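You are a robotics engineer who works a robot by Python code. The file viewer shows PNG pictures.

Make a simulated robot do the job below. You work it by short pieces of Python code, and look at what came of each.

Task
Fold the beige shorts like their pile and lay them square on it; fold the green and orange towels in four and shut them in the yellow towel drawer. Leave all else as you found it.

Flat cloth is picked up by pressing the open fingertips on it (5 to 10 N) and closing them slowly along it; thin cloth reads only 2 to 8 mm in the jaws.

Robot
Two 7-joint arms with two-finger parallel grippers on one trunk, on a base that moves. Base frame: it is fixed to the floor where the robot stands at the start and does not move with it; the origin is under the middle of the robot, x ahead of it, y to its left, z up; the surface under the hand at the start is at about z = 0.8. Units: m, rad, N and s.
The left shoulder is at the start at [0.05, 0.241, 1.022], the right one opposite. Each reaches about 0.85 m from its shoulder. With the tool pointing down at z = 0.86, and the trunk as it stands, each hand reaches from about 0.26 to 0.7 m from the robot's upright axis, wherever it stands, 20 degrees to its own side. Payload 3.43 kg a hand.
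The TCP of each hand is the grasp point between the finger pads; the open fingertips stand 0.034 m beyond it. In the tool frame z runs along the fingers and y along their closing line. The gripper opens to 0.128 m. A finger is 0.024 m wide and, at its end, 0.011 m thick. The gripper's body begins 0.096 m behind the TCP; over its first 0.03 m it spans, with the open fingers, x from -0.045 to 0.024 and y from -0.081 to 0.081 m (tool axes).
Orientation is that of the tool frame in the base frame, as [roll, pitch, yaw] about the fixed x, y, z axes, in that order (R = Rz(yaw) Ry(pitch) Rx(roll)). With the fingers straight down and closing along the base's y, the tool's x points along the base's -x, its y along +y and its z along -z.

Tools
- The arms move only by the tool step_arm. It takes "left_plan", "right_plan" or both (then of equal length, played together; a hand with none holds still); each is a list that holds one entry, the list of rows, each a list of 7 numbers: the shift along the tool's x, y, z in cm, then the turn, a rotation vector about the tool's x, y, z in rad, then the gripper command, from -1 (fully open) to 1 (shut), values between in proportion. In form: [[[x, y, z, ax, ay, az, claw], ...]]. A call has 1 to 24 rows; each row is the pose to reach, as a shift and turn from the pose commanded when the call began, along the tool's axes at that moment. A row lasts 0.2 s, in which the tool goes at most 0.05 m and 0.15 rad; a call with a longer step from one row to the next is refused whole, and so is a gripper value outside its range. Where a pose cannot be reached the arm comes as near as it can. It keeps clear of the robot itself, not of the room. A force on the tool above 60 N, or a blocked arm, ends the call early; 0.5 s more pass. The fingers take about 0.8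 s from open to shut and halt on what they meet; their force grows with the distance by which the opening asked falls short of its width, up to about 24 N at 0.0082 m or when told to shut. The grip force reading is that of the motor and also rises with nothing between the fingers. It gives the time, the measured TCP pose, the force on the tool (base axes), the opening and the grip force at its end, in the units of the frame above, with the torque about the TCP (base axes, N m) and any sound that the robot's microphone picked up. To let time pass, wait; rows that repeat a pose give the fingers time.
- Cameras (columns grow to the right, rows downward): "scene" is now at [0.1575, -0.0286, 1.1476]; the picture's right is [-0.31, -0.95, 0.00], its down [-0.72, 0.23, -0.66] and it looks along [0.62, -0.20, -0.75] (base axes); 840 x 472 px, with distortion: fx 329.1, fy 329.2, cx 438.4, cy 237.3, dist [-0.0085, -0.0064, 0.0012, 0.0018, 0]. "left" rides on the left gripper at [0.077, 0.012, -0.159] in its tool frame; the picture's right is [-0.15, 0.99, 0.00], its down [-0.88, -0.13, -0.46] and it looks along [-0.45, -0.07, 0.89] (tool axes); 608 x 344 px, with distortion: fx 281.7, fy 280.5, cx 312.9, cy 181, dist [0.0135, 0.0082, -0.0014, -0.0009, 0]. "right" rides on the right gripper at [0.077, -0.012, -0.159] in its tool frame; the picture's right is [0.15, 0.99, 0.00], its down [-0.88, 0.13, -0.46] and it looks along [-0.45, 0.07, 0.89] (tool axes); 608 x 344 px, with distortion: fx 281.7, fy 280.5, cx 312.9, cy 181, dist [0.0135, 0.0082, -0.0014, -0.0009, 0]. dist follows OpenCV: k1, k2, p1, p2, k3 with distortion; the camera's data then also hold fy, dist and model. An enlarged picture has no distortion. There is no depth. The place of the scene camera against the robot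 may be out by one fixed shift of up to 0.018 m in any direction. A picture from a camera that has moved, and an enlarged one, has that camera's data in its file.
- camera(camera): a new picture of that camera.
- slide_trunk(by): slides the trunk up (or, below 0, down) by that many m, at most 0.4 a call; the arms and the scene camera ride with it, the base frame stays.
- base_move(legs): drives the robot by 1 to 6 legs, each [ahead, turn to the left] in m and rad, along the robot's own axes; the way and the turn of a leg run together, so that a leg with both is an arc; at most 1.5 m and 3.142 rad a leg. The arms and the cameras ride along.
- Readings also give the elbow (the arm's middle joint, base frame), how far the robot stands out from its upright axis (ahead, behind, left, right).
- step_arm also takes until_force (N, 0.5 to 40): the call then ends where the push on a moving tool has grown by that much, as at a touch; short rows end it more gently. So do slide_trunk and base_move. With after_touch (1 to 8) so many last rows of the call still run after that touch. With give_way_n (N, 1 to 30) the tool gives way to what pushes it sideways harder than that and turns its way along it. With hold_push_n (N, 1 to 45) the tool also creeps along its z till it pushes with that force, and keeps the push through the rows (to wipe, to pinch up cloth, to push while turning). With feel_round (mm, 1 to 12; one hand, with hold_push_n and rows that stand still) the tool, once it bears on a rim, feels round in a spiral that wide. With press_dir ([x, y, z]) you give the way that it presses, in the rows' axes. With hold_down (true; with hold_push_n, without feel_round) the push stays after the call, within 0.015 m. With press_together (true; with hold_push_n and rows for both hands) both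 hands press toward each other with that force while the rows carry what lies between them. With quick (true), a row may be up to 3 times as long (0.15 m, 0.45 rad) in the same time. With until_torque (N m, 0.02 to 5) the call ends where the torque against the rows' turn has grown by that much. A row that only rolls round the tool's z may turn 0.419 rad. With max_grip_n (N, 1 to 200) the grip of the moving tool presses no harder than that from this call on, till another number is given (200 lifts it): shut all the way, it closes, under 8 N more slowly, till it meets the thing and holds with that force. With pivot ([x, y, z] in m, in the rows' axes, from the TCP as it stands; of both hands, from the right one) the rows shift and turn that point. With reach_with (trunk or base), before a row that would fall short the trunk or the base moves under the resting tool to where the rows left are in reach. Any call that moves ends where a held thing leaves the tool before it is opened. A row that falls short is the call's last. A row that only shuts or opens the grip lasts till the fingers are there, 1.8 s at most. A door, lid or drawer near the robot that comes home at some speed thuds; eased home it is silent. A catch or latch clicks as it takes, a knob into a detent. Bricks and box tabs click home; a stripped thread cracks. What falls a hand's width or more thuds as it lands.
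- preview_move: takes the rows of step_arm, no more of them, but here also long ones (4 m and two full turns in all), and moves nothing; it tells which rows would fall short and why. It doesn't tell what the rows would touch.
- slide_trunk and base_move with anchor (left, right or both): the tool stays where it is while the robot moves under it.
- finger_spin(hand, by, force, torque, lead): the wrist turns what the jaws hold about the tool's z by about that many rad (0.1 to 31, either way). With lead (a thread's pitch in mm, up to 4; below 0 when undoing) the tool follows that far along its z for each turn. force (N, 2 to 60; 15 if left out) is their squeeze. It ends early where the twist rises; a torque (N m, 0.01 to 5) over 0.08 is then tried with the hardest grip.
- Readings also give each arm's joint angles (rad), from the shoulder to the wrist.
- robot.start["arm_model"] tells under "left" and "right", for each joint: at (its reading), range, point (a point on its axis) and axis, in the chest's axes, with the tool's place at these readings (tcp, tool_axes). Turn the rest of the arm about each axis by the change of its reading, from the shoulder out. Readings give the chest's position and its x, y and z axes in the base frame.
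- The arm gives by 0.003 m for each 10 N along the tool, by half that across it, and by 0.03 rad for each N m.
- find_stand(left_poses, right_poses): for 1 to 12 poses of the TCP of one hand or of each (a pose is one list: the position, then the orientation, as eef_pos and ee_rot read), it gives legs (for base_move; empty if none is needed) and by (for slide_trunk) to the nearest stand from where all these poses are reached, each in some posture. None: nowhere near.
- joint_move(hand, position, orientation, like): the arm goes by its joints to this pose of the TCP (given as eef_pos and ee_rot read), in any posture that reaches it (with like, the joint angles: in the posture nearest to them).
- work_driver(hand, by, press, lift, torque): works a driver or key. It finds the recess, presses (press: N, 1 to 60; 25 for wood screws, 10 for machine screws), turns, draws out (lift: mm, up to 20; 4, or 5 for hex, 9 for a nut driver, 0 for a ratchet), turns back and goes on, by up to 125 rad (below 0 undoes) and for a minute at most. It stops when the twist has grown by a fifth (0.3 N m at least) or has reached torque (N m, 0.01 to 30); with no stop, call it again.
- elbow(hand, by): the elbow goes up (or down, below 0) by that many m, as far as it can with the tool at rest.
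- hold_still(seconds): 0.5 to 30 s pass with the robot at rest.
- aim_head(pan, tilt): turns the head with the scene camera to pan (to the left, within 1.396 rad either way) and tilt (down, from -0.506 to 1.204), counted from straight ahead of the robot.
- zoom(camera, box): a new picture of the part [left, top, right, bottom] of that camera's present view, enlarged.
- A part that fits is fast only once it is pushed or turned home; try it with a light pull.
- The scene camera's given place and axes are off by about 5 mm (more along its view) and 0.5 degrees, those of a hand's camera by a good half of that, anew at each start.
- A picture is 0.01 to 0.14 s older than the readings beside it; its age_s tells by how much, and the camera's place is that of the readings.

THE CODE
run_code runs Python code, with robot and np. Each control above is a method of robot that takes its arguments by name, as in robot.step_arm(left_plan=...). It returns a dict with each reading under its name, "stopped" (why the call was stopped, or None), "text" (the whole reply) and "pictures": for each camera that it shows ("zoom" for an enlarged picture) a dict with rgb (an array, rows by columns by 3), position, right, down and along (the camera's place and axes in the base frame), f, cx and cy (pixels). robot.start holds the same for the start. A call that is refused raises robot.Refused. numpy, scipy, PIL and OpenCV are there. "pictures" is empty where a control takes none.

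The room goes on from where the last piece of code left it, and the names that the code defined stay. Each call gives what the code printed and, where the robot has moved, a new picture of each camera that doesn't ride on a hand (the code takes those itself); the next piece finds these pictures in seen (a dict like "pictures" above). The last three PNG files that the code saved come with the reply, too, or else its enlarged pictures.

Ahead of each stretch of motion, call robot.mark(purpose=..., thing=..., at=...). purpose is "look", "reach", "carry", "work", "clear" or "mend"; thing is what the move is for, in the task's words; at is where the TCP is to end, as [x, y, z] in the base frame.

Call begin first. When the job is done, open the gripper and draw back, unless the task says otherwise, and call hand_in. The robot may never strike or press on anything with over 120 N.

Request:
begin()

```text
The code runs in /workdir/runs/start0.
t: 0.0
left_eef_pos: [0.5033, 0.0715, 0.8125]
left_ee_rot: [-3.142, 0.0, -3.142]
left_ft_force: [0.0, 0.0, 0.0]
left_ft_torque: [0.0, 0.0, 0.0]
left_opening: 0.128
left_finger_force: 0.1
left_joint angles: [1.731, 0.344, -1.717, 1.442, -1.408, 1.499, -2.059]
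left_elbow: [0.345, 0.327, 1.067]
right_eef_pos: [0.4574, -0.3688, 0.8432]
right_ee_rot: [3.142, 0.0, -3.142]
right_ft_force: [0.0, 0.0, 0.0]
right_ft_torque: [0.0, 0.0, 0.0]
right_opening: 0.128
right_finger_force: 0.1
right_joint angles: [1.688, 1.138, -1.541, 1.709, -1.503, 1.698, -2.566]
right_elbow: [0.197, -0.514, 1.04]
trunk travel left (down, up): [-0.193, 0.208]
robot x, y, heading: [0.002, 0.0009, -0.005]
stands out: [0.55, 0.28, 0.39, 0.58]
chest position: [-0.0, 0.0, 1.0217]
chest axes: [[1.0, 0.0, 0.0], [0.0, 1.0, 0.0], [0.0, 0.0, 1.0]]
head pan, tilt: [-0.316, 0.855]
at 0 s; pictures: scene
```

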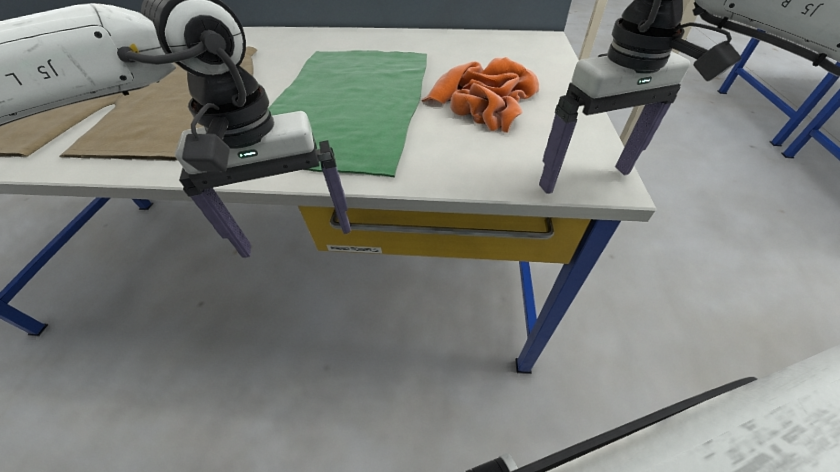

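```python
import json
print({k:(v if k not in('pictures',) else '...') for k,v in robot.start.items()})
from PIL import Image
for c in ['left','right']:
    r=robot.camera(camera=c)
    p=r['pictures'][c]
    print({k:v for k,v in p.items() if k!='rgb'})
    Image.fromarray(p['rgb']).save(f'{c}.png')
p=robot.start['pictures']['scene']
print({k:v for k,v in p.items() if k!='rgb'})
```

```text
{'stopped': None, 'text': 't: 0.0\nleft_eef_pos: [0.5033, 0.0715, 0.8125]\nleft_ee_rot: [-3.142, 0.0, -3.142]\nleft_ft_force: [0.0, 0.0, 0.0]\nleft_ft_torque: [0.0, 0.0, 0.0]\nleft_opening: 0.128\nleft_finger_force: 0.1\nleft_joint angles: [1.731, 0.344, -1.717, 1.442, -1.408, 1.499, -2.059]\nleft_elbow: [0.345, 0.327, 1.067]\nright_eef_pos: [0.4574, -0.3688, 0.8432]\nright_ee_rot: [3.142, 0.0, -3.142]\nright_ft_force: [0.0, 0.0, 0.0]\nright_ft_torque: [0.0, 0.0, 0.0]\nright_opening: 0.128\nright_finger_force: 0.1\nright_joint angles: [1.688, 1.138, -1.541, 1.709, -1.503, 1.698, -2.566]\nright_elbow: [0.197, -0.514, 1.04]\ntrunk travel left (down, up): [-0.193, 0.208]\nrobot x, y, heading: [0.002, 0.0009, -0.005]\nstands out: [0.55, 0.28, 0.39, 0.58]\nchest position: [-0.0, 0.0, 1.0217]\nchest axes: [[1.0, 0.0, 0.0], [0.0, 1.0, 0.0], [0.0, 0.0, 1.0]]\nhead pan, tilt: [-0.316, 0.855]', 't': 0.0, 'left_eef_pos': [0.5033, 0.0715, 0.8125], 'left_ee_rot': [-3.142, 0.0, -3.142], 'left_ft_force': [0.0, 0.0, 0.0], 'left_ft_torque': [0.0, 0.0, 0.0], 'left_opening': 0.128, 'left_finger_force': 0.1, 'left_joint angles': [1.731, 0.344, -1.717, 1.442, -1.408, 1.499, -2.059], 'left_elbow': [0.345, 0.327, 1.067], 'right_eef_pos': [0.4574, -0.3688, 0.8432], 'right_ee_rot': [3.142, 0.0, -3.142], 'right_ft_force': [0.0, 0.0, 0.0], 'right_ft_torque': [0.0, 0.0, 0.0], 'right_opening': 0.128, 'right_finger_force':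 0.1, 'right_joint angles': [1.688, 1.138, -1.541, 1.709, -1.503, 1.698, -2.566], 'right_elbow': [0.197, -0.514, 1.04], 'trunk travel left (down, up)': [-0.193, 0.208], 'robot x, y, heading': [0.002, 0.0009, -0.005], 'stands out': [0.55, 0.28, 0.39, 0.58], 'chest position': [-0.0, 0.0, 1.0217], 'chest axes': [[1.0, 0.0, 0.0], [0.0, 1.0, 0.0], [0.0, 0.0, 1.0]], 'head pan, tilt': [-0.316, 0.855], 'pictures': '...', 'arm_model': {'left': {'at': [1.73154, 0.34313, -1.7174, 1.44251, -1.40883, 1.49889, -2.05931], 'range': [[-1.15192, 2.96706], [-0.40143, 2.56563], [-2.56563, 2.56563], [0.03491, 2.51327], [-2.86234, 2.86234], [-2.00713, 2.00713], [-3.00197, 3.00197]], 'point': [[0.05, 0.1767, 0.0], [0.05, 0.2411, 0.0], [0.1364, 0.2724, 0.014], [0.3452, 0.3268, 0.0449], [0.4077, 0.2513, 0.0413], [0.5032, 0.0716, 0.0268], [0.5032, 0.0716, -0.0282]], 'axis': [[0.0, -1.0, 0.0], [-0.16, 0.0, 0.9871], [-0.9296, -0.3365, -0.1507], [0.1098, 0.1376, -0.9844], [-0.4681, 0.8808, 0.0709], [0.8831, 0.4692, 0.0002], [-0.0006, 0.0006, 1.0]], 'slides': [False, False, False, False, False, False, False], 'tcp': [0.5033, 0.0715, -0.2092], 'tool_axes': [[-1.0, 0.0, -0.0006], [0.0, 1.0, -0.0006], [0.0006, -0.0006, -1.0]]}, 'right': {'at': [1.68791, 1.13761, -1.54095, 1.70885, -1.50325, 1.6989, -2.56581], 'range': [[-1.15192, 2.96706], [-0.40143, 2.56563], [-2.56563, 2.56563], [0.03491, 2.51327], [-2.86234, 2.86234], [-2.00713, 2.00713], [-3.00197, 3.00197]], 'point': [[0.05, -0.1768, 0.0], [0.05, -0.2412, 0.0], [0.0888, -0.3256, 0.0046], [0.1972, -0.5141, 0.0179], [0.2878, -0.479, 0.0315], [0.4574, -0.3688, 0.0575], [0.4574, -0.3688, 0.0025]], 'axis': [[0.0, -1.0, 0.0], [0.1168, 0.0, -0.9932], [0.417, -0.9076, 0.049], [-0.1436, -0.0125, 0.9896], [0.8316, 0.5405, 0.1275], [-0.545, 0.8385, -0.0002],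 [0.0, -0.0003, -1.0]], 'slides': [False, False, False, False, False, False, False], 'tcp': [0.4574, -0.3688, -0.1785], 'tool_axes': [[-1.0, -0.0005, 0.0], [-0.0005, 1.0, -0.0003], [0.0, -0.0003, -1.0]]}}}
{'position': array([0.4267, 0.0836, 0.9719]), 'right': array([ 0.1456,  0.9893, -0.0012]), 'down': array([ 0.8804, -0.129 ,  0.4564]), 'along': array([ 0.4514, -0.0674, -0.8898]), 'f': 281.7, 'cx': 312.9, 'cy': 181.0, 'fy': 280.5, 'dist': array([ 0.0135,  0.0082, -0.0014, -0.0009,  0.    ]), 'model': 'radial', 'age_s': 0.038}
{'position': array([ 0.3803, -0.3808,  1.0019]), 'right': array([-0.1478,  0.989 , -0.0011]), 'down': array([0.8804, 0.1321, 0.4555]), 'along': array([ 0.4506,  0.0664, -0.8903]), 'f': 281.7, 'cx': 312.9, 'cy': 181.0, 'fy': 280.5, 'dist': array([ 0.0135,  0.0082, -0.0014, -0.0009,  0.    ]), 'model': 'radial', 'age_s': 0.043}
{'position': array([ 0.1575, -0.0286,  1.1476]), 'right': array([-0.3113, -0.9503,  0.    ]), 'down': array([-0.7172,  0.2349, -0.6561]), 'along': array([ 0.6235, -0.2042, -0.7546]), 'f': 329.1, 'cx': 438.4, 'cy': 237.3, 'fy': 329.2, 'dist': array([-0.0085, -0.0064,  0.0012,  0.0018,  0.    ]), 'model': 'radial', 'age_s': 0.037}
at 0 s; pictures: left.png, right.png
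```

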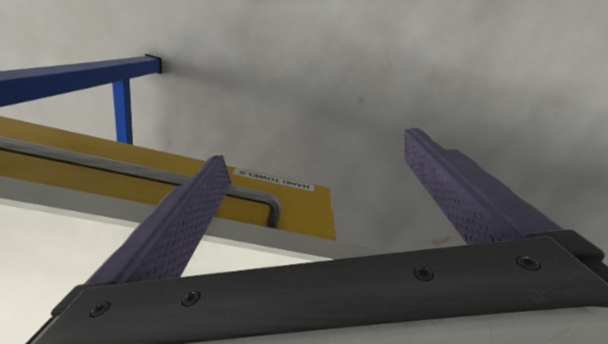

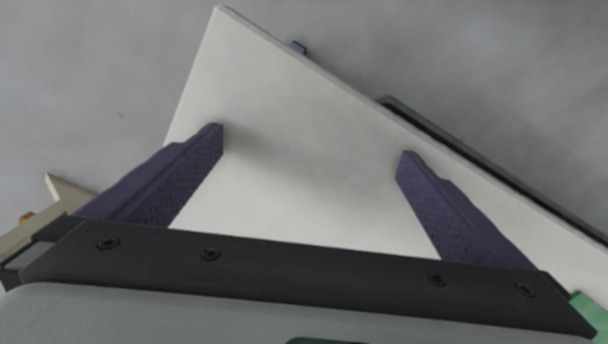

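```python
import cv2
from scipy.spatial.transform import Rotation as Rot
np.set_printoptions(precision=4,suppress=True)
def ray(p,u,v):
    if 'dist' in p and p.get('dist') is not None and np.any(np.array(p['dist'])!=0):
        K=np.array([[p['f'],0,p['cx']],[0,p.get('fy',p['f']),p['cy']],[0,0,1.]])
        x,y=cv2.undistortPoints(np.array([[[u,v]]],float),K,np.array(p['dist'],float))[0,0]
    else:
        x=(u-p['cx'])/p['f']; y=(v-p['cy'])/p.get('fy',p['f'])
    d=np.array(p['along'])+x*np.array(p['right'])+y*np.array(p['down'])
    return np.array(p['position']),d/np.linalg.norm(d)
def px(p,u,v,z):
    o,d=ray(p,u,v); return o+d*(z-o[2])/d[2]
def proj(p,P):
    P=np.atleast_2d(np.array(P,float))-np.array(p['position'])
    c=np.stack([P@np.array(p['right']),P@np.array(p['down']),P@np.array(p['along'])],1)
    x=c[:,0]/c[:,2]; y=c[:,1]/c[:,2]
    if p.get('dist') is not None:
        k1,k2,p1,p2,k3=p['dist']; r2=x*x+y*y; f=1+k1*r2+k2*r2**2+k3*r2**3
        x,y=x*f+2*p1*x*y+p2*(r2+2*x*x), y*f+p1*(r2+2*y*y)+2*p2*x*y
    return np.stack([x*p['f']+p['cx'],y*p.get('fy',p['f'])+p['cy']],1)
def tri(obs):
    A=np.zeros((3,3));b=np.zeros(3)
    for p,u,v in obs:
        o,d=ray(p,u,v);M=np.eye(3)-np.outer(d,d);A+=M;b+=M@o
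    X=np.linalg.solve(A,b)
    return X,[np.linalg.norm(np.cross(X-ray(p,u,v)[0],ray(p,u,v)[1])) for p,u,v in obs]
def save(p,name,s=1):
    im=Image.fromarray(p['rgb'] if isinstance(p,dict) else p)
    if s!=1: im=im.resize((int(im.width*s),int(im.height*s)),Image.LANCZOS)
    im.save(name)
S0=robot.start['pictures']['scene']
L0=robot.camera(camera='left')['pictures']['left']; R0=robot.camera(camera='right')['pictures']['right']
print(tri([(S0,655,208),(R0,219,6)]))
for uv in [(655,208),(0,183),(563,31),(250,25),(395,176),(427,53),(318,51),(61,155),(180,158)]:
    print(uv,px(S0,*uv,0.8),px(S0,*uv,0.76))
robot.mark(purpose='look',thing='beige shorts and their pile',at=[0.5033,0.0715,0.8125])
r=robot.aim_head(pan=0.45,tilt=0.7)
print(r['text'])
```

```text
(array([ 0.378 , -0.4287,  0.8247]), [np.float64(0.005553699196351316), np.float64(0.0055536991963513)])
(655, 208) [ 0.3987 -0.4542  0.8   ] [ 0.4264 -0.5032  0.76  ]
(0, 183) [0.8026 0.563  0.8   ] [0.8768 0.631  0.76  ]
(563, 31) [ 1.1363 -0.7578  0.8   ] [ 1.2489 -0.8417  0.76  ]
(250, 25) [1.521 0.18  0.8  ] [1.678  0.2041 0.76  ]
(395, 176) [ 0.5965 -0.0959  0.8   ] [ 0.647  -0.1037  0.76  ]
(427, 53) [ 1.0943 -0.3018  0.8   ] [ 1.2021 -0.3333  0.76  ]
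(318, 51) [ 1.2079 -0.0168  0.8   ] [ 1.3288 -0.0154  0.76  ]
(61, 155) [0.8594 0.4847 0.8   ] [0.9401 0.5437 0.76  ]
(180, 158) [0.7701 0.2611 0.8   ] [0.8406 0.2944 0.76  ]
t: 1.5
left_eef_pos: [0.5033, 0.0715, 0.8125]
left_ee_rot: [-3.142, 0.0, -3.142]
left_ft_force: [0.0, 0.1, 0.0]
left_ft_torque: [-0.02, 0.0, 0.0]
left_opening: 0.128
left_finger_force: 0.0
left_joint angles: [1.731, 0.344, -1.717, 1.442, -1.408, 1.499, -2.059]
left_elbow: [0.345, 0.327, 1.067]
right_eef_pos: [0.4574, -0.3688, 0.8432]
right_ee_rot: [3.142, 0.0, -3.142]
right_ft_force: [0.0, -0.1, 0.0]
right_ft_torque: [0.01, 0.0, -0.01]
right_opening: 0.128
right_finger_force: 0.0
right_joint angles: [1.688, 1.138, -1.541, 1.709, -1.503, 1.698, -2.566]
right_elbow: [0.197, -0.514, 1.04]
trunk travel left (down, up): [-0.193, 0.208]
robot x, y, heading: [0.002, 0.0009, -0.005]
stands out: [0.55, 0.28, 0.39, 0.58]
chest position: [-0.0, 0.0, 1.0217]
chest axes: [[1.0, 0.0, 0.0], [0.0, 1.0, 0.0], [0.0, 0.0, 1.0]]
head pan, tilt: [0.449, 0.7]
at 2 s; pictures: scene
```

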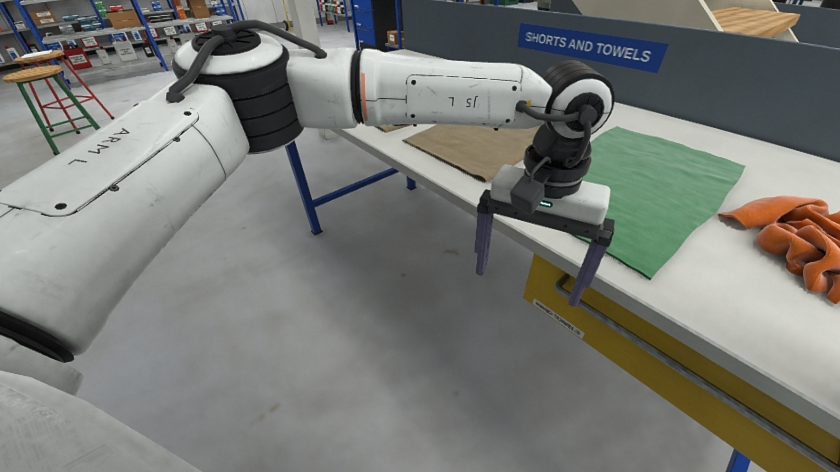

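```python
S1=seen['scene']
print({k:v for k,v in S1.items() if k!='rgb'})
for uv in [(330,132),(403,141),(385,131),(355,48),(617,127),(744,166),(651,278),(317,233)]:
    print(uv,px(S1,*uv,0.8))
print(tri([(S0,395,176),(S1,651,278)]),tri([(S0,427,53),(S1,744,166)]),tri([(S0,318,51),(S1,617,127)]))
z=robot.zoom(camera='scene',box=[300,20,560,166])
z=robot.zoom(camera='scene',box=[560,110,840,330])
```

```text
{'position': array([0.1614, 0.044 , 1.1626]), 'right': array([ 0.4341, -0.9008,  0.    ]), 'down': array([-0.5808, -0.2799, -0.7645]), 'along': array([ 0.6887,  0.3319, -0.6447]), 'f': 329.1, 'cx': 438.4, 'cy': 237.3, 'fy': 329.2, 'dist': array([-0.0085, -0.0064,  0.0012,  0.0018,  0.    ]), 'model': 'radial', 'age_s': 0.02}
(330, 132) [0.8264 0.6985 0.8   ]
(403, 141) [0.8617 0.4848 0.8   ]
(385, 131) [0.8975 0.5639 0.8   ]
(355, 48) [1.8046 1.3464 0.8   ]
(617, 127) [ 1.2103 -0.0157  0.8   ]
(744, 166) [ 1.0922 -0.2987  0.8   ]
(651, 278) [ 0.6019 -0.0959  0.8   ]
(317, 233) [0.4675 0.4263 0.8   ]
(array([ 0.6071, -0.0976,  0.7937]), [np.float64(0.0016187304859126908), np.float64(0.0016187304859128788)]) (array([ 1.1224, -0.3099,  0.7889]), [np.float64(0.0006479034486021467), np.float64(0.0006479034486022294)]) (array([ 1.2277, -0.0166,  0.7937]), [np.float64(0.0002539389595190901), np.float64(0.0002539389595189225)])
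at 2 s; pictures: 008_zoom.png, 009_zoom.png
```

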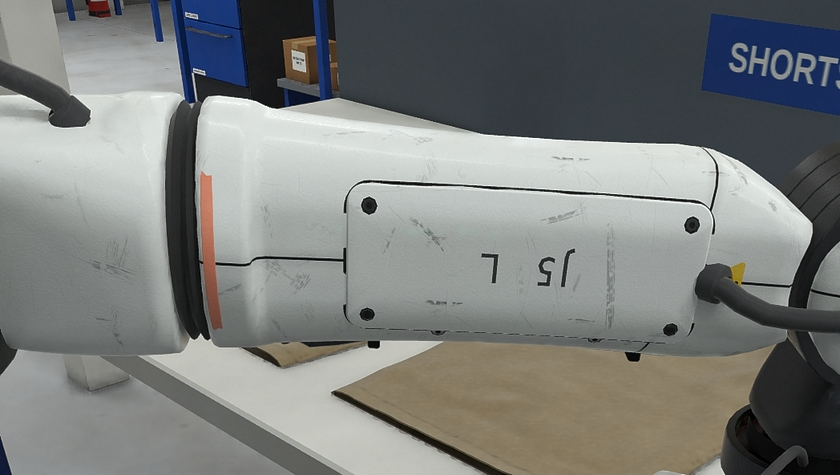

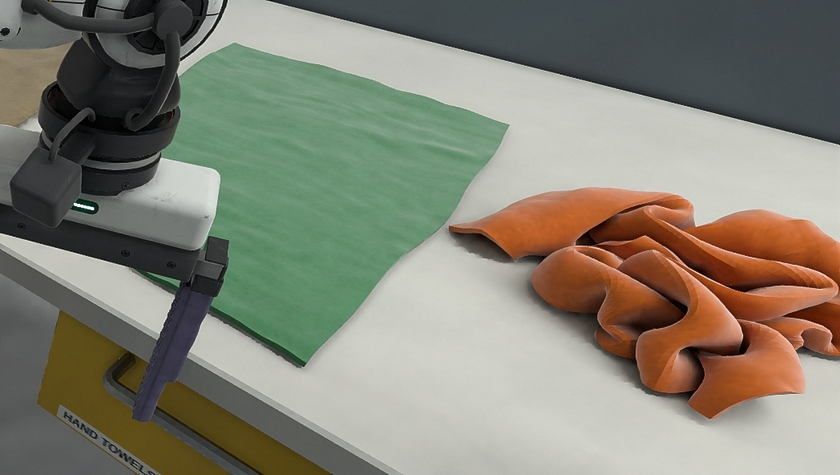

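```python
last=r
def Rm(rpy): return Rot.from_euler('xyz',rpy).as_matrix()
def rpy(R): return Rot.from_matrix(R).as_euler('xyz')
def upd(r):
    global last
    if 'left_eef_pos' in r: last=r
    return r
def pose(h): return np.array(last[h+'_eef_pos'],float),Rm(last[h+'_ee_rot'])
def Rz(a): return Rot.from_euler('z',a).as_matrix()
RD=np.diag([-1.,1,-1])
grip={'left':-1.,'right':-1.}
def brief(r=None):
    r=r or last
    print('t',r['t'],'stopped',r['stopped'],'base',r['robot x, y, heading'],'chest z',r['chest position'][2])
    for h in('left','right'):
        print(' ',h,r[h+'_eef_pos'],r[h+'_ee_rot'],'F',r[h+'_ft_force'],'open',r[h+'_opening'],'ff',r[h+'_finger_force'],'q',r[h+'_joint angles'])
def rows_from(h,path,start=None):
    p0,R0=start if start is not None else pose(h)
    out=[]
    for p,R,g in path:
        d=R0.T@(np.array(p)-p0)*100
        w=Rot.from_matrix(R0.T@R).as_rotvec()
        out.append([float(x) for x in (*d,*w,g)])
    return out
def seg(p0,R0,p1,R1,n,g0,g1=None):
    g1=g0 if g1 is None else g1
    w=Rot.from_matrix(R0.T@R1).as_rotvec()
    return [(p0+(np.array(p1)-p0)*s, R0@Rot.from_rotvec(w*s).as_matrix(), g0+(g1-g0)*s) for s in np.arange(1,n+1)/n]
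def nsteps(p0,R0,p1,R1,dp=0.04,da=0.13):
    return max(1,int(np.ceil(max(np.linalg.norm(np.array(p1)-p0)/dp,Rot.from_matrix(R0.T@R1).magnitude()/da))))
robot.mark(purpose='reach',thing='beige shorts',at=[0.33,0.35,0.97])
upd(robot.slide_trunk(by=0.2))
hd=last['robot x, y, heading'][2]
pl,Rl=pose('left');pr,Rr=pose('right')
tl=np.array([0.33,0.35,0.97]);tr=np.array([0.33,-0.35,0.97])
n=max(nsteps(pl,Rl,tl,RD),nsteps(pr,Rr,tr,RD))
A=rows_from('left',seg(pl,Rl,tl,RD,n,-1));B=rows_from('right',seg(pr,Rr,tr,RD,n,-1))
pv=robot.preview_move(left_plan=[A],right_plan=[B]);print(pv['text'])
upd(robot.step_arm(left_plan=[A],right_plan=[B]));print(last['text'])
```

```text
every row is in reach
t: 6.7
left_eef_pos: [0.3298, 0.3502, 0.9699]
left_ee_rot: [-3.138, 0.004, 3.14]
left_ft_force: [1.0, -2.0, -0.3]
left_ft_torque: [0.44, 0.02, 0.09]
left_opening: 0.128
left_finger_force: 0.1
left_joint angles: [1.745, 1.464, -1.813, 2.246, -1.6, 1.501, -2.363]
left_elbow: [0.102, 0.547, 1.226]
right_eef_pos: [0.3302, -0.3495, 0.9702]
right_ee_rot: [3.142, 0.002, -3.142]
right_ft_force: [-1.0, 0.5, 0.3]
right_ft_torque: [-0.13, -0.17, 0.13]
right_opening: 0.128
right_finger_force: 0.1
right_joint angles: [1.517, 1.463, -1.573, 2.246, -1.611, 1.531, -2.356]
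right_elbow: [0.103, -0.547, 1.219]
left joints allow a turn about the tool's z of: [0.524, -5.236]
right joints allow a turn about the tool's z of: [5.236, -0.524]
trunk travel left (down, up): [-0.393, 0.008]
robot x, y, heading: [0.002, 0.0009, -0.005]
stands out: [0.38, 0.28, 0.61, 0.61]
chest position: [0.0002, -0.0001, 1.2218]
chest axes: [[1.0, -0.0001, -0.0002], [0.0001, 1.0, 0.0001], [0.0002, -0.0001, 1.0]]
head pan, tilt: [0.449, 0.7]
at 7 s; pictures: scene
```

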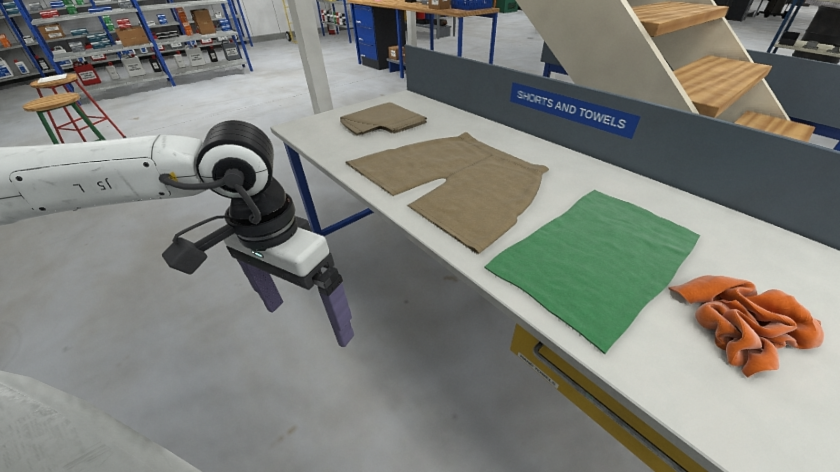

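```python
S2=seen['scene']
print({k:v for k,v in S2.items() if k!='rgb'})
print(tri([(S0,395,176),(S1,651,278),(S2,605,352)]),tri([(S0,427,53),(S1,744,166),(S2,700,235)]),tri([(S0,318,51),(S1,617,127),(S2,595,190)]),tri([(S0,61,155),(S1,403,141),(S2,407,206)]))
ZP=robot.zoom(camera='scene',box=[315,80,455,159])['pictures']['zoom']
ZS=robot.zoom(camera='scene',box=[325,115,575,256])['pictures']['zoom']
save(S2,'s2.png',2)
save(ZP,'zp.png');save(ZS,'zs.png')
```

```text
{'position': array([0.1616, 0.0439, 1.3627]), 'right': array([ 0.4342, -0.9008, -0.0002]), 'down': array([-0.5809, -0.2798, -0.7644]), 'along': array([ 0.6885,  0.332 , -0.6447]), 'f': 329.1, 'cx': 438.4, 'cy': 237.3, 'fy': 329.2, 'dist': array([-0.0085, -0.0064,  0.0012,  0.0018,  0.    ]), 'model': 'radial', 'age_s': 0.026}
(array([ 0.597 , -0.0944,  0.8014]), [np.float64(0.0020264227577546073), np.float64(0.002013447094518982), np.float64(0.001812406004218717)]) (array([ 1.0574, -0.2882,  0.8131]), [np.float64(0.002889195053471036), np.float64(0.002117984887133416), np.float64(0.0011936487131540185)]) (array([ 1.1709, -0.0149,  0.8125]), [np.float64(0.002250570700583458), np.float64(0.0018564953209013275), np.float64(0.0011350437596318386)]) (array([0.8439, 0.4743, 0.808 ]), [np.float64(0.000956456015686456), np.float64(0.001066409760887789), np.float64(0.001394580579909984)])
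at 7 s; pictures: s2.png, zp.png, zs.png
```

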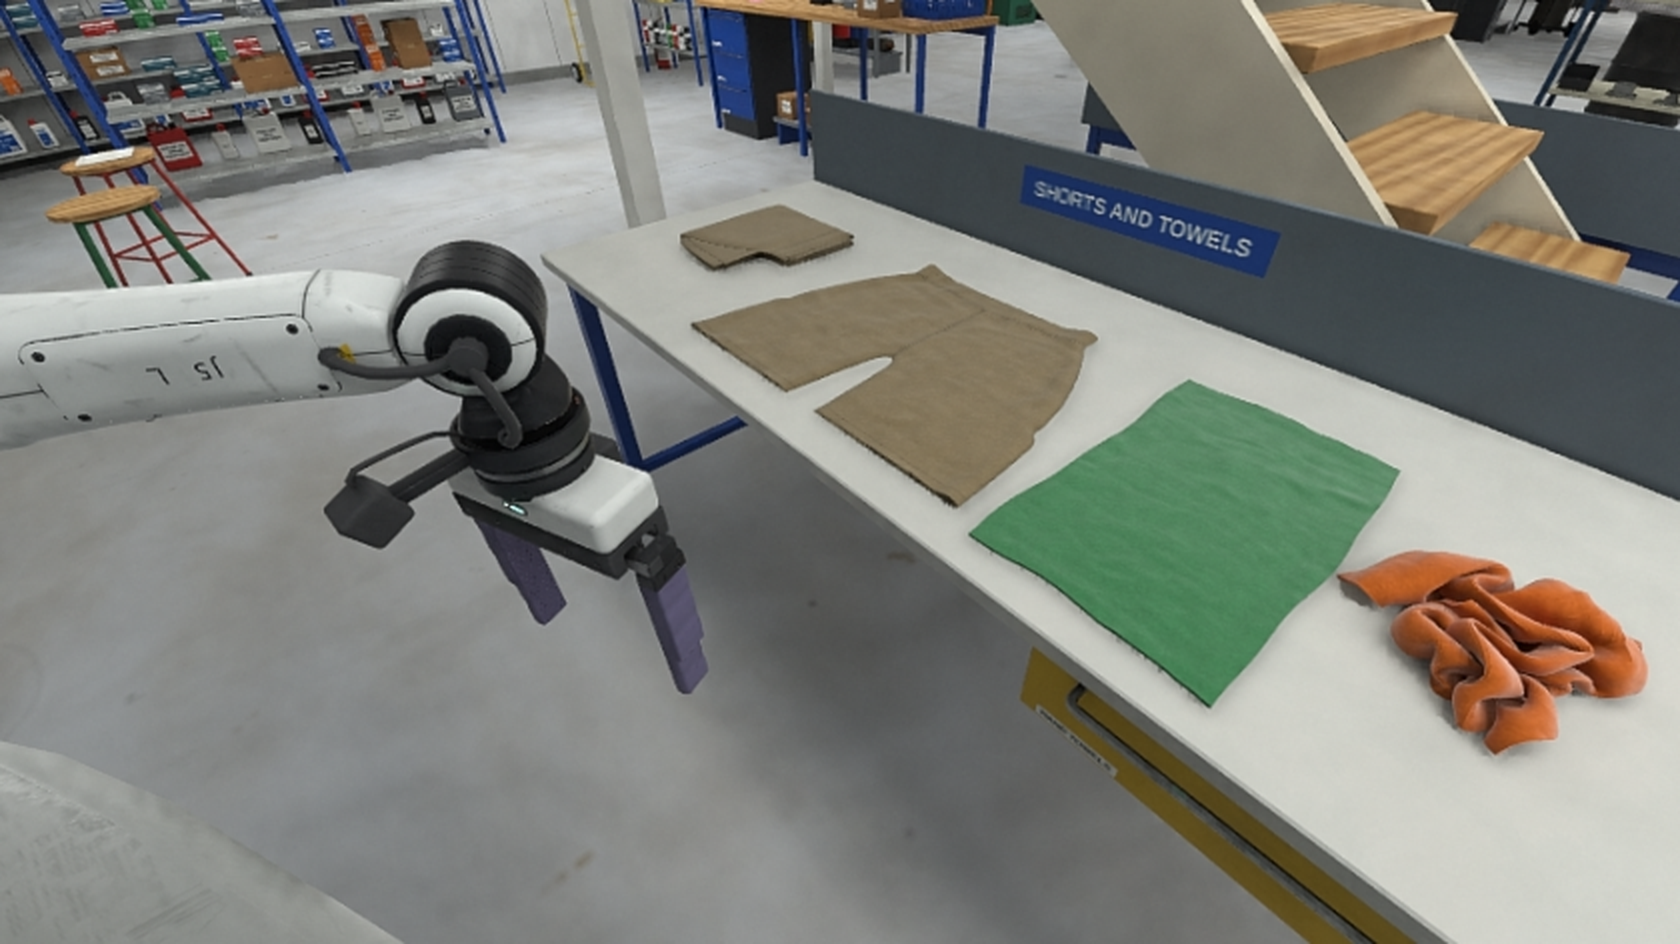

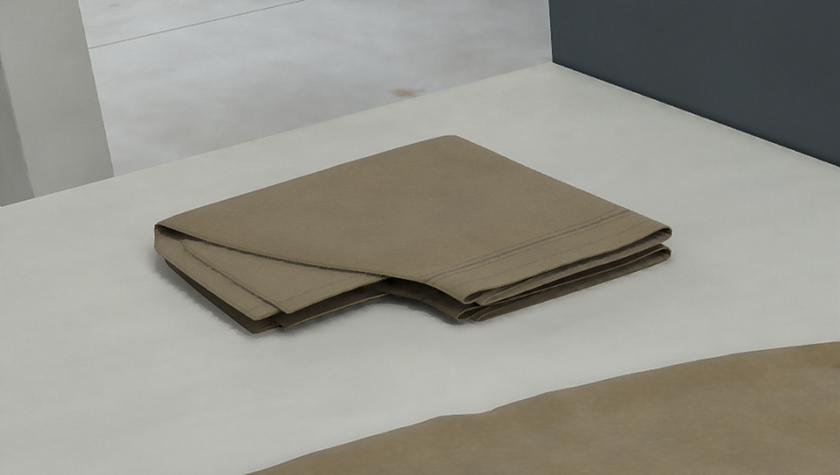

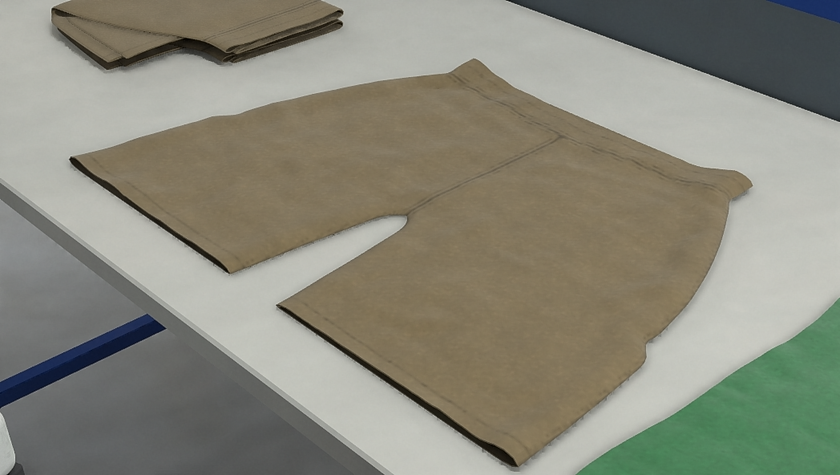

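```python
ZT=0.802
pts=np.array([px(S2,541/2,257/2,ZT),px(S2,1445/2,943/2,ZT),px(S0,655,208,ZT),px(S0,0,183,ZT)])
print(pts)
print('back',px(S2,815/2,180/2,ZT),px(S0,563,31,ZT), px(S2,1679/2,498/2,ZT))
c=pts[:,:2].mean(0);u_,s_,vt=np.linalg.svd(pts[:,:2]-c);eu=vt[0]*np.sign(vt[0][1]);ev=np.array([eu[1],-eu[0]])
TH=np.arctan2(ev[1],ev[0]);print(TH,(pts[:,:2]-c)@ev)
O=c+eu*((pts[2,:2]-c)@eu)
def W(u,v,z=None): 
    q=O+u*eu+v*ev; return np.array([q[0],q[1],ZT if z is None else z])
def T(P): 
    P=np.array(P,float); return np.array([(P[:2]-O)@eu,(P[:2]-O)@ev,*P[2:3]])
def ortho(p,u0,u1,v0,v1,z=None,res=1000,grid=0.05,name='o.png',marks=[]):
    z=ZT if z is None else z
    us=np.arange(u1,u0,-1/res);vs=np.arange(v1,v0,-1/res)
    U,V=np.meshgrid(us,vs)
    P=np.stack([O[0]+U*eu[0]+V*ev[0],O[1]+U*eu[1]+V*ev[1],np.full_like(U,z)],-1).reshape(-1,3)
    q=proj(p,P).reshape(*U.shape,2).astype(np.float32)
    front=((P-np.array(p['position']))@np.array(p['along'])).reshape(U.shape)>0.02
    q[~front]=-10
    im=cv2.remap(p['rgb'],q[...,0],q[...,1],cv2.INTER_CUBIC)
    raw=im.copy()
    if grid:
        ov=im.copy()
        for g in np.arange(np.ceil(u0/grid),np.floor(u1/grid)+1)*grid:
            x=int(round((u1-g)*res));cv2.line(ov,(x,0),(x,im.shape[0]),(0,0,255),1)
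        for g in np.arange(np.ceil(v0/grid),np.floor(v1/grid)+1)*grid:
            y=int(round((v1-g)*res));cv2.line(ov,(0,y),(im.shape[1],y),(0,0,255),1)
        im=cv2.addWeighted(im,0.8,ov,0.2,0)
        for g in np.arange(np.ceil(u0/grid),np.floor(u1/grid)+1)*grid:
            x=int(round((u1-g)*res));cv2.putText(im,f'{g:.2f}',(x-15,12),0,0.38,(255,0,0),1)
        for g in np.arange(np.ceil(v0/grid),np.floor(v1/grid)+1)*grid:
            y=int(round((v1-g)*res));cv2.putText(im,f'{g:.2f}',(0,y+4),0,0.38,(255,0,0),1)
    for m in marks: cv2.circle(im,(int((u1-m[0])*res),int((v1-m[1])*res)),4,(255,0,255),1)
    if name: Image.fromarray(im).save(name)
    return raw
ortho(S2,-0.1,2.1,-0.1,0.8,res=700,grid=0.1,name='o.png')
ortho(ZP,1.4,1.95,0.1,0.6,z=ZT+0.025,res=1500,name='op.png')
print('robot',T(last['robot x, y, heading'][:2]))
print('feet',T(px(S0,35,330,0)),T(px(S0,145,207,0)),T(px(S0,523,368,0)),T(px(S1,317,233,0)),T(px(S1,411,188,0)))
```

```text
[[ 1.1089  1.3217  0.802 ]
 [ 0.4658 -0.2647  0.802 ]
 [ 0.3973 -0.4517  0.802 ]
 [ 0.7989  0.5596  0.802 ]]
back [1.8523 1.0544 0.802 ] [ 1.1306 -0.7536  0.802 ] [ 1.1718 -0.6243  0.802 ]
-0.3826812615776559 [ 0.0013 -0.0029  0.0033 -0.0017]
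robot [ 0.2723 -0.5324]
feet [1.8846 0.0499 0.    ] [1.8815 0.7262 0.    ] [0.04   0.0443 0.    ] [1.8754 0.0523 0.    ] [1.891  0.7365 0.    ]
at 7 s; pictures: o.png, op.png
```

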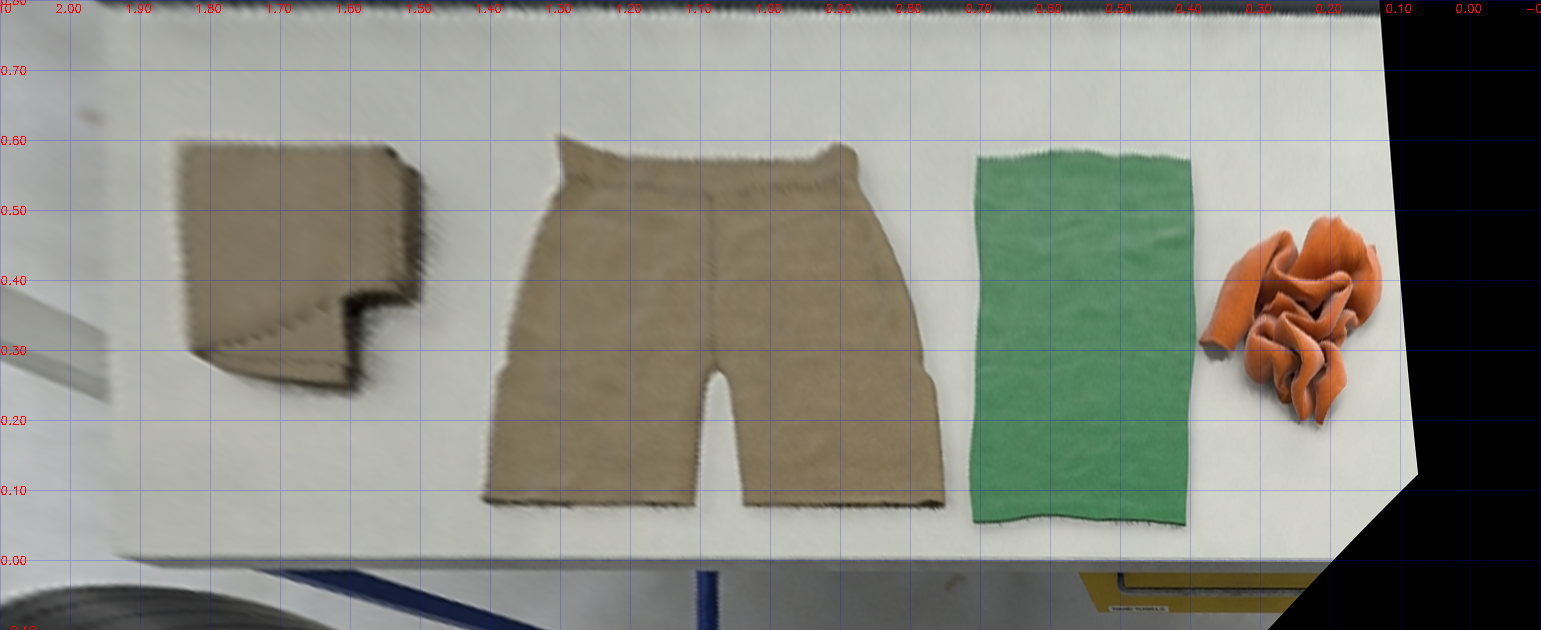

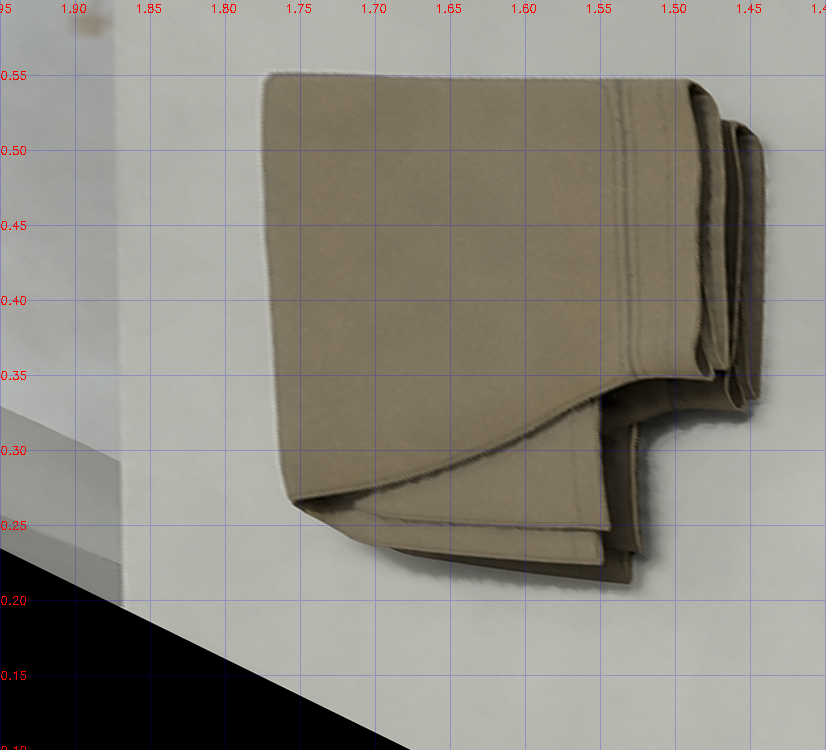

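```python
ZO0=robot.zoom(camera='scene',box=[640,255,840,385])['pictures']['zoom']
ZP2=robot.zoom(camera='scene',box=[335,95,435,151])['pictures']['zoom']
robot.mark(purpose='look',thing='room between the base and the table',at=last['left_eef_pos'])
upd(robot.aim_head(pan=0.0,tilt=1.2))
save(ZP2,'zp2.png',1.5)
```

```text
at 8 s; pictures: scene, zp2.png
```

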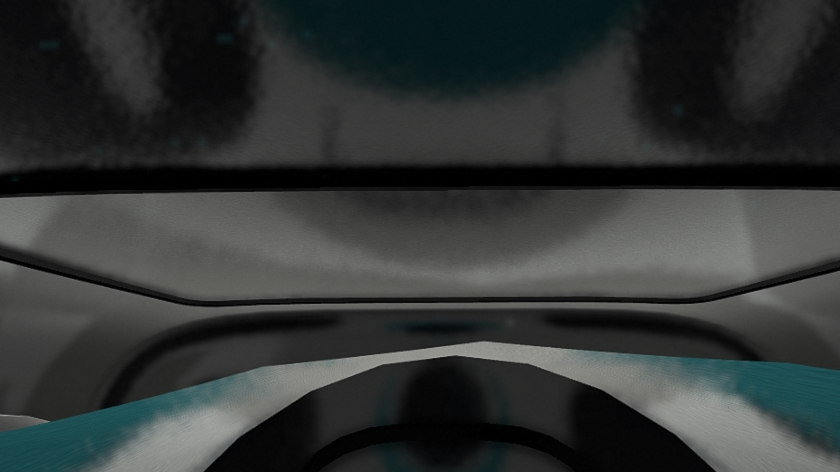

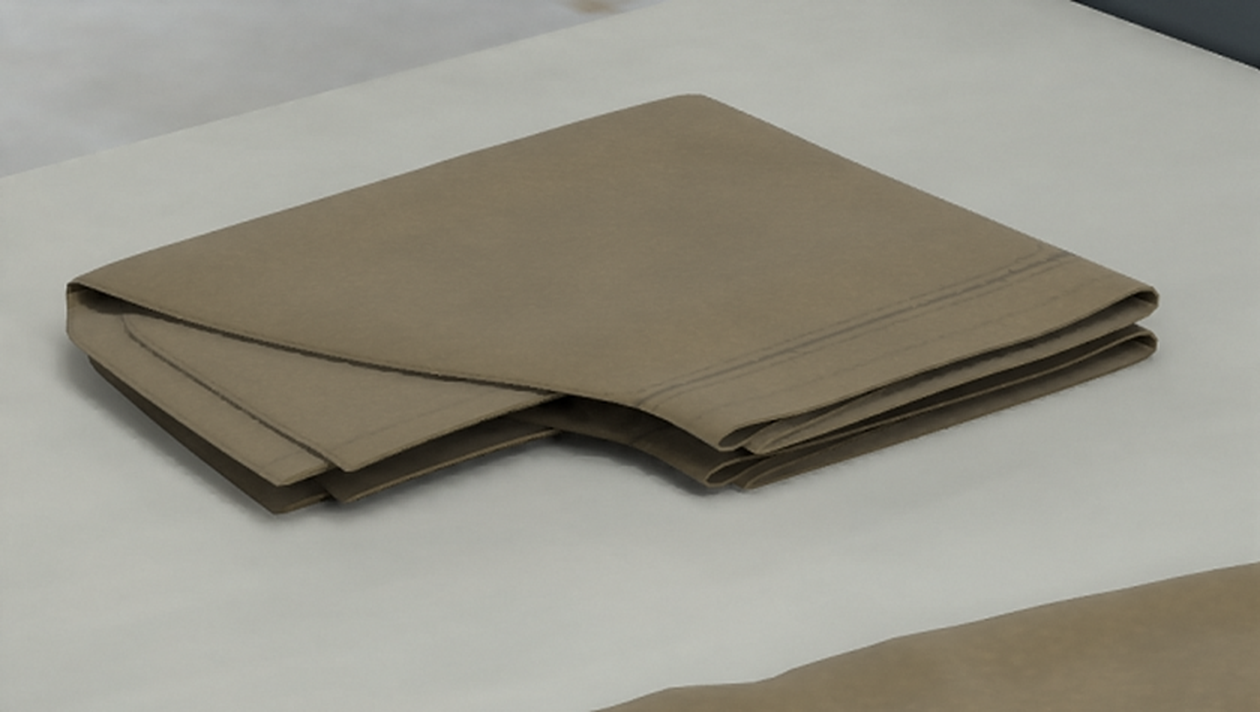

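```python
print({k:v for k,v in seen['scene'].items() if k!='rgb'})
AM=robot.start['arm_model']
def fk(h,q,full=False):
    m=AM[h];R=np.eye(3);t=np.zeros(3);P=[];A=[]
    for i in range(7):
        a=np.array(m['axis'][i]);a=a/np.linalg.norm(a);p=np.array(m['point'][i])
        P.append(R@p+t);A.append(R@a)
        Ri=Rot.from_rotvec(a*(q[i]-m['at'][i])).as_matrix()
        t=t+R@(p-Ri@p);R=R@Ri
    tcp=R@np.array(m['tcp'])+t;Rt=R@np.array(m['tool_axes']).T
    return (tcp,Rt,np.array(P),np.array(A)) if full else (tcp,Rt)
print(fk('left',last['left_joint angles']))
def pv(h,poses,g=-1):
    rows=rows_from(h,[(np.array(p),R,g) for p,R in poses])
    try: return robot.preview_move(**{h+'_plan':[rows]})['text']
    except robot.Refused as e: return 'REF '+str(e)
def Ry(a): return Rot.from_euler('y',a).as_matrix()
def Rx(a): return Rot.from_euler('x',a).as_matrix()
# tool leaning back toward the trunk
R1=Ry(0.7)@RD
print(R1[:,2])
print(pv('left',[((x,0.0,0.82),R1) for x in [0.3,0.26,0.22,0.2,0.18,0.16,0.14,0.12,0.1,0.08,0.06]]))
print(pv('left',[((x,0.0,0.8),RD) for x in [0.34,0.3,0.28,0.26,0.24,0.22,0.2,0.18,0.16]]))
```

```text
{'position': array([ 0.1338, -0.0001,  1.3206]), 'right': array([-0.0013, -1.    ,  0.    ]), 'down': array([-0.9318,  0.0012, -0.363 ]), 'along': array([ 0.363 , -0.0005, -0.9318]), 'f': 329.1, 'cx': 438.4, 'cy': 237.3, 'fy': 329.2, 'dist': array([-0.0085, -0.0064,  0.0012,  0.0018,  0.    ]), 'model': 'radial', 'age_s': 0.029}
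(array([ 0.3303,  0.3501, -0.2518]), array([[-1.    , -0.0002,  0.0012],
       [-0.0002,  1.    ,  0.0005],
       [-0.0012,  0.0005, -1.    ]]))
[-0.6442  0.     -0.7648]
left hand would fall short: row 8, 9, 10, 11 (row 8: the arm would meet the robot's body; short by 0.019 m and 0.0 rad; no clear posture reaches the last pose from here; it does with the base -0.1 m ahead and 0.0 to the left; with reach_with the robot looks for a place from which the rows are in reach)
left hand would fall short: row 6, 7, 8, 9 (row 6: the arm would meet the robot's body; short by 0.019 m and 0.0 rad; no clear posture reaches the last pose from here; it does with the base -0.1 m ahead and 0.0 to the left; it does with the tool turned by [0.0, 0.524, 0.0] rad about the base axes; with reach_with the robot looks for a place from which the rows are in reach)
at 8 s; pictures: scene
```

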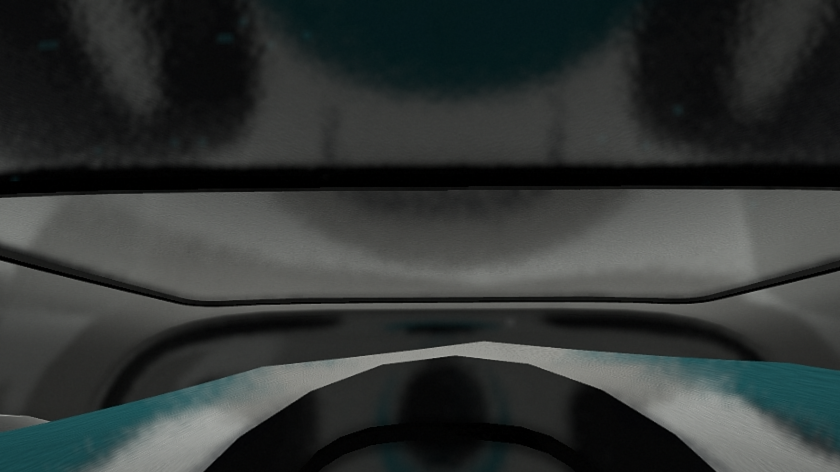

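```python
for ang in [0,0.4,0.8,1.2,1.57]:
  for z in [0.8,0.9]:
    R1=Rz(ang)@Ry(0.9)@RD
    rs=[0.33,0.28,0.25,0.23,0.21,0.19,0.17,0.15,0.13,0.11,0.09]
    t=pv('left',[((r*np.cos(ang),r*np.sin(ang),z),R1) for r in rs])
    print(ang,z,t[:170])
```

```text
0 0.8 left hand would fall short: row 9, 10, 11 (row 9: the arm would meet the robot's body; short by 0.011 m and 0.0 rad; no clear posture reaches the last pose from here; it 
0 0.9 left hand would fall short: row 9, 10, 11 (row 9: the arm would meet the robot's body; short by 0.011 m and 0.0 rad; no clear posture reaches the last pose from here; it 
0.4 0.8 left hand would fall short: row 7, 8, 9, 10, 11 (row 7: the arm would meet the robot's body; short by 0.011 m and 0.0 rad; no clear posture reaches the last pose from her
0.4 0.9 left hand would fall short: row 7, 8, 9, 10, 11 (row 7: the arm would meet the robot's body; short by 0.011 m and 0.0 rad; no clear posture reaches the last pose from her
0.8 0.8 left hand would fall short: row 5, 6, 7, 8, 9, 10, 11 (row 5: the arm would meet the robot's body; short by 0.009 m and 0.0 rad; no clear posture reaches the last pose fr
0.8 0.9 left hand would fall short: row 5, 6, 7, 8, 9, 10, 11 (row 5: the arm would meet the robot's body; short by 0.009 m and 0.0 rad; no clear posture reaches the last pose fr
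1.2 0.8 left hand would fall short: row 6, 7, 8, 9, 10, 11 (row 6: the arm would meet the robot's body; short by 0.01 m and 0.0 rad; no clear posture reaches the last pose from h
1.2 0.9 left hand would fall short: row 6, 7, 8, 9, 10, 11 (row 6: joint 4 at its end (1 is at the shoulder); short by 0.01 m and 0.0 rad; no clear posture reaches the last pose 
1.57 0.8 left hand would fall short: row 6, 7, 8, 9, 10, 11 (row 6: the arm would meet the robot's body; short by 0.023 m and 0.0 rad; no clear posture reaches the last pose from 
1.57 0.9 left hand would fall short: row 6, 7, 8, 9, 10, 11 (row 6: the arm would meet the robot's body; short by 0.023 m and 0.0 rad; no clear posture reaches the last pose from
at 8 s; pictures: scene
```

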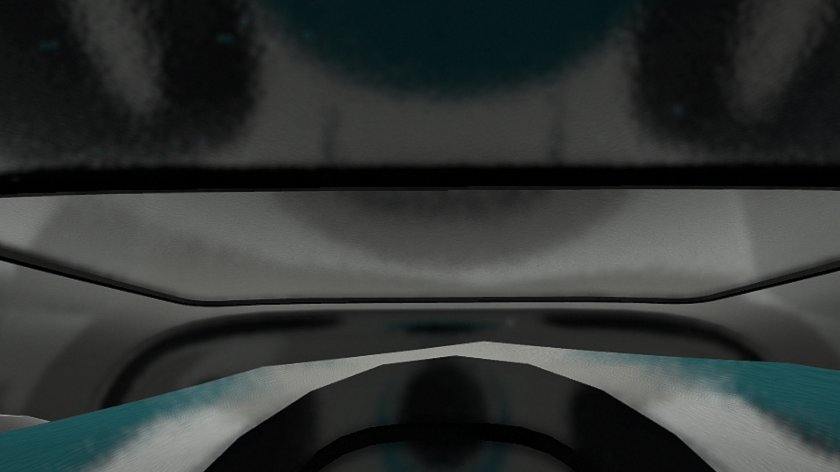

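```python
import time
ortho(ZS,0.7,1.47,0.0,0.68,z=ZT+0.004,res=1300,name='os.png')
print('pillar',T(px(S1,331,138.5,0)))
def TR(yaw=0,tilt=0,lean=0,flip=False):
    # yaw: heading from +v toward +u; tilt: fingers point along the heading; lean: fingers point to the heading's left
    R=Rz(TH+yaw)@Rx(lean)@Ry(-tilt)@RD
    return R@Rz(np.pi) if flip else R
TIP=0.034
def tcp_at(u,v,z,R,low=True):
    # TCP so that the middle of the fingertips' lowest edge is at (u,v,z)
    p=W(u,v,z)-R[:,2]*TIP
    if low: 
        s=R[2,0]; p=p+R[:,0]*0.012*np.clip(s/0.15,-1,1)
    return p
def base_now():
    x,y,h=last['robot x, y, heading']; return np.array([x,y,0.]),h
def to_now(stand,p,R):
    b,h=base_now(); bs=W(stand[0],stand[1],0); hs=TH+stand[2]
    Q=Rz(h-hs); dz=stand[3] if len(stand)>3 else 0
    return b+Q@(p-bs)-np.array([0,0,dz]),Q@R
def pv2(stand,L=None,Rr=None):
    kw={}
    for h,P in(('left',L),('right',Rr)):
        if P is not None:
            kw[h+'_plan']=[rows_from(h,[(*(to_now(stand,p,R) if stand is not None else (p,R)),-0.0) for p,R in P])]
    try: return robot.preview_move(**kw)['text']
    except robot.Refused as e: return 'REF '+str(e)
d=np.radians
def fold1(n=9,yw=(25,-10),tw=(45,40),hl=(0,-25),ht=(0,-10),hy=(0,0),lag=0.0):
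    L=[];Rr=[]
    for s in np.linspace(0,1,n):
        a=np.pi*s
        R=TR(d(yw[0]+(yw[1]-yw[0])*s),d(tw[0]+(tw[1]-tw[0])*s))
        Rr.append((tcp_at(1.08+0.185*np.cos(a),0.535,ZT+0.005+0.14*np.sin(a),R),R))
        a=np.pi*s*(1-lag)
        R=TR(d(hy[0]+(hy[1]-hy[0])*s),d(ht[0]+(ht[1]-ht[0])*s),d(hl[0]+(hl[1]-hl[0])*s))
        L.append((tcp_at(1.08+0.30*np.cos(a),0.12,ZT+0.005+0.2*np.sin(a),R),R))
    return L,Rr
t0=time.time()
for stand in [(1.1,-0.17,0),(1.15,-0.18,0),(1.05,-0.21,d(20)),(1.0,-0.22,d(35))]:
    L,Rr=fold1()
    print(stand,pv2(stand,L,Rr)[:900]);print()
print(time.time()-t0)
```

```text
pillar [2.9812 0.732  0.    ]
(1.1, -0.17, 0) left hand would fall short: row 8, 9 (row 8: the arm would meet the robot's body; short by 0.048 m and 0.035 rad; no clear posture reaches the last pose from here; it does with the tool turned by [-0.524, 0.035, 0.087] rad about the base axes; with reach_with the robot looks for a place from which the rows are in reach)
right hand would fall short: row 1, 2 (row 1: the arm would meet the robot's body; short by 0.035 m and 0.052 rad; another posture of the arm reaches the last pose; with reach_with the robot looks for a place from which the rows are in reach)

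(1.15, -0.18, 0) left hand would fall short: row 7, 8, 9 (row 7: the arm would meet the robot's body; short by 0.029 m and 0.017 rad; no clear posture reaches the last pose from here; with reach_with the robot looks for a place from which the rows are in reach)
right hand would fall short: row 1 (row 1: the arm would meet the robot's body; short by 0.008 m and 0.017 rad; another posture of the arm reaches the last pose; with reach_with the robot looks for a place from which the rows are in reach)

(1.05, -0.21, np.float64(0.3490658503988659)) left hand would fall short: row 7, 8, 9 (row 7: the arm would meet the robot's body; short by 0.052 m and 0.035 rad; no clear posture reaches the last pose from here; with reach_with the robot looks for a place from which the rows are in reach)

(1.0, -0.22, np.float64(0.6108652381980153)) left hand would fall short: row 6, 7, 8, 9 (row 6: the arm would meet the robot's body; short by 0.005 m and 0.0 rad; no clear posture reaches the last pose from here; with reach_with the robot looks for a place from which the rows are in reach)

1.7867834568023682
at 8 s; pictures: scene, os.png
```

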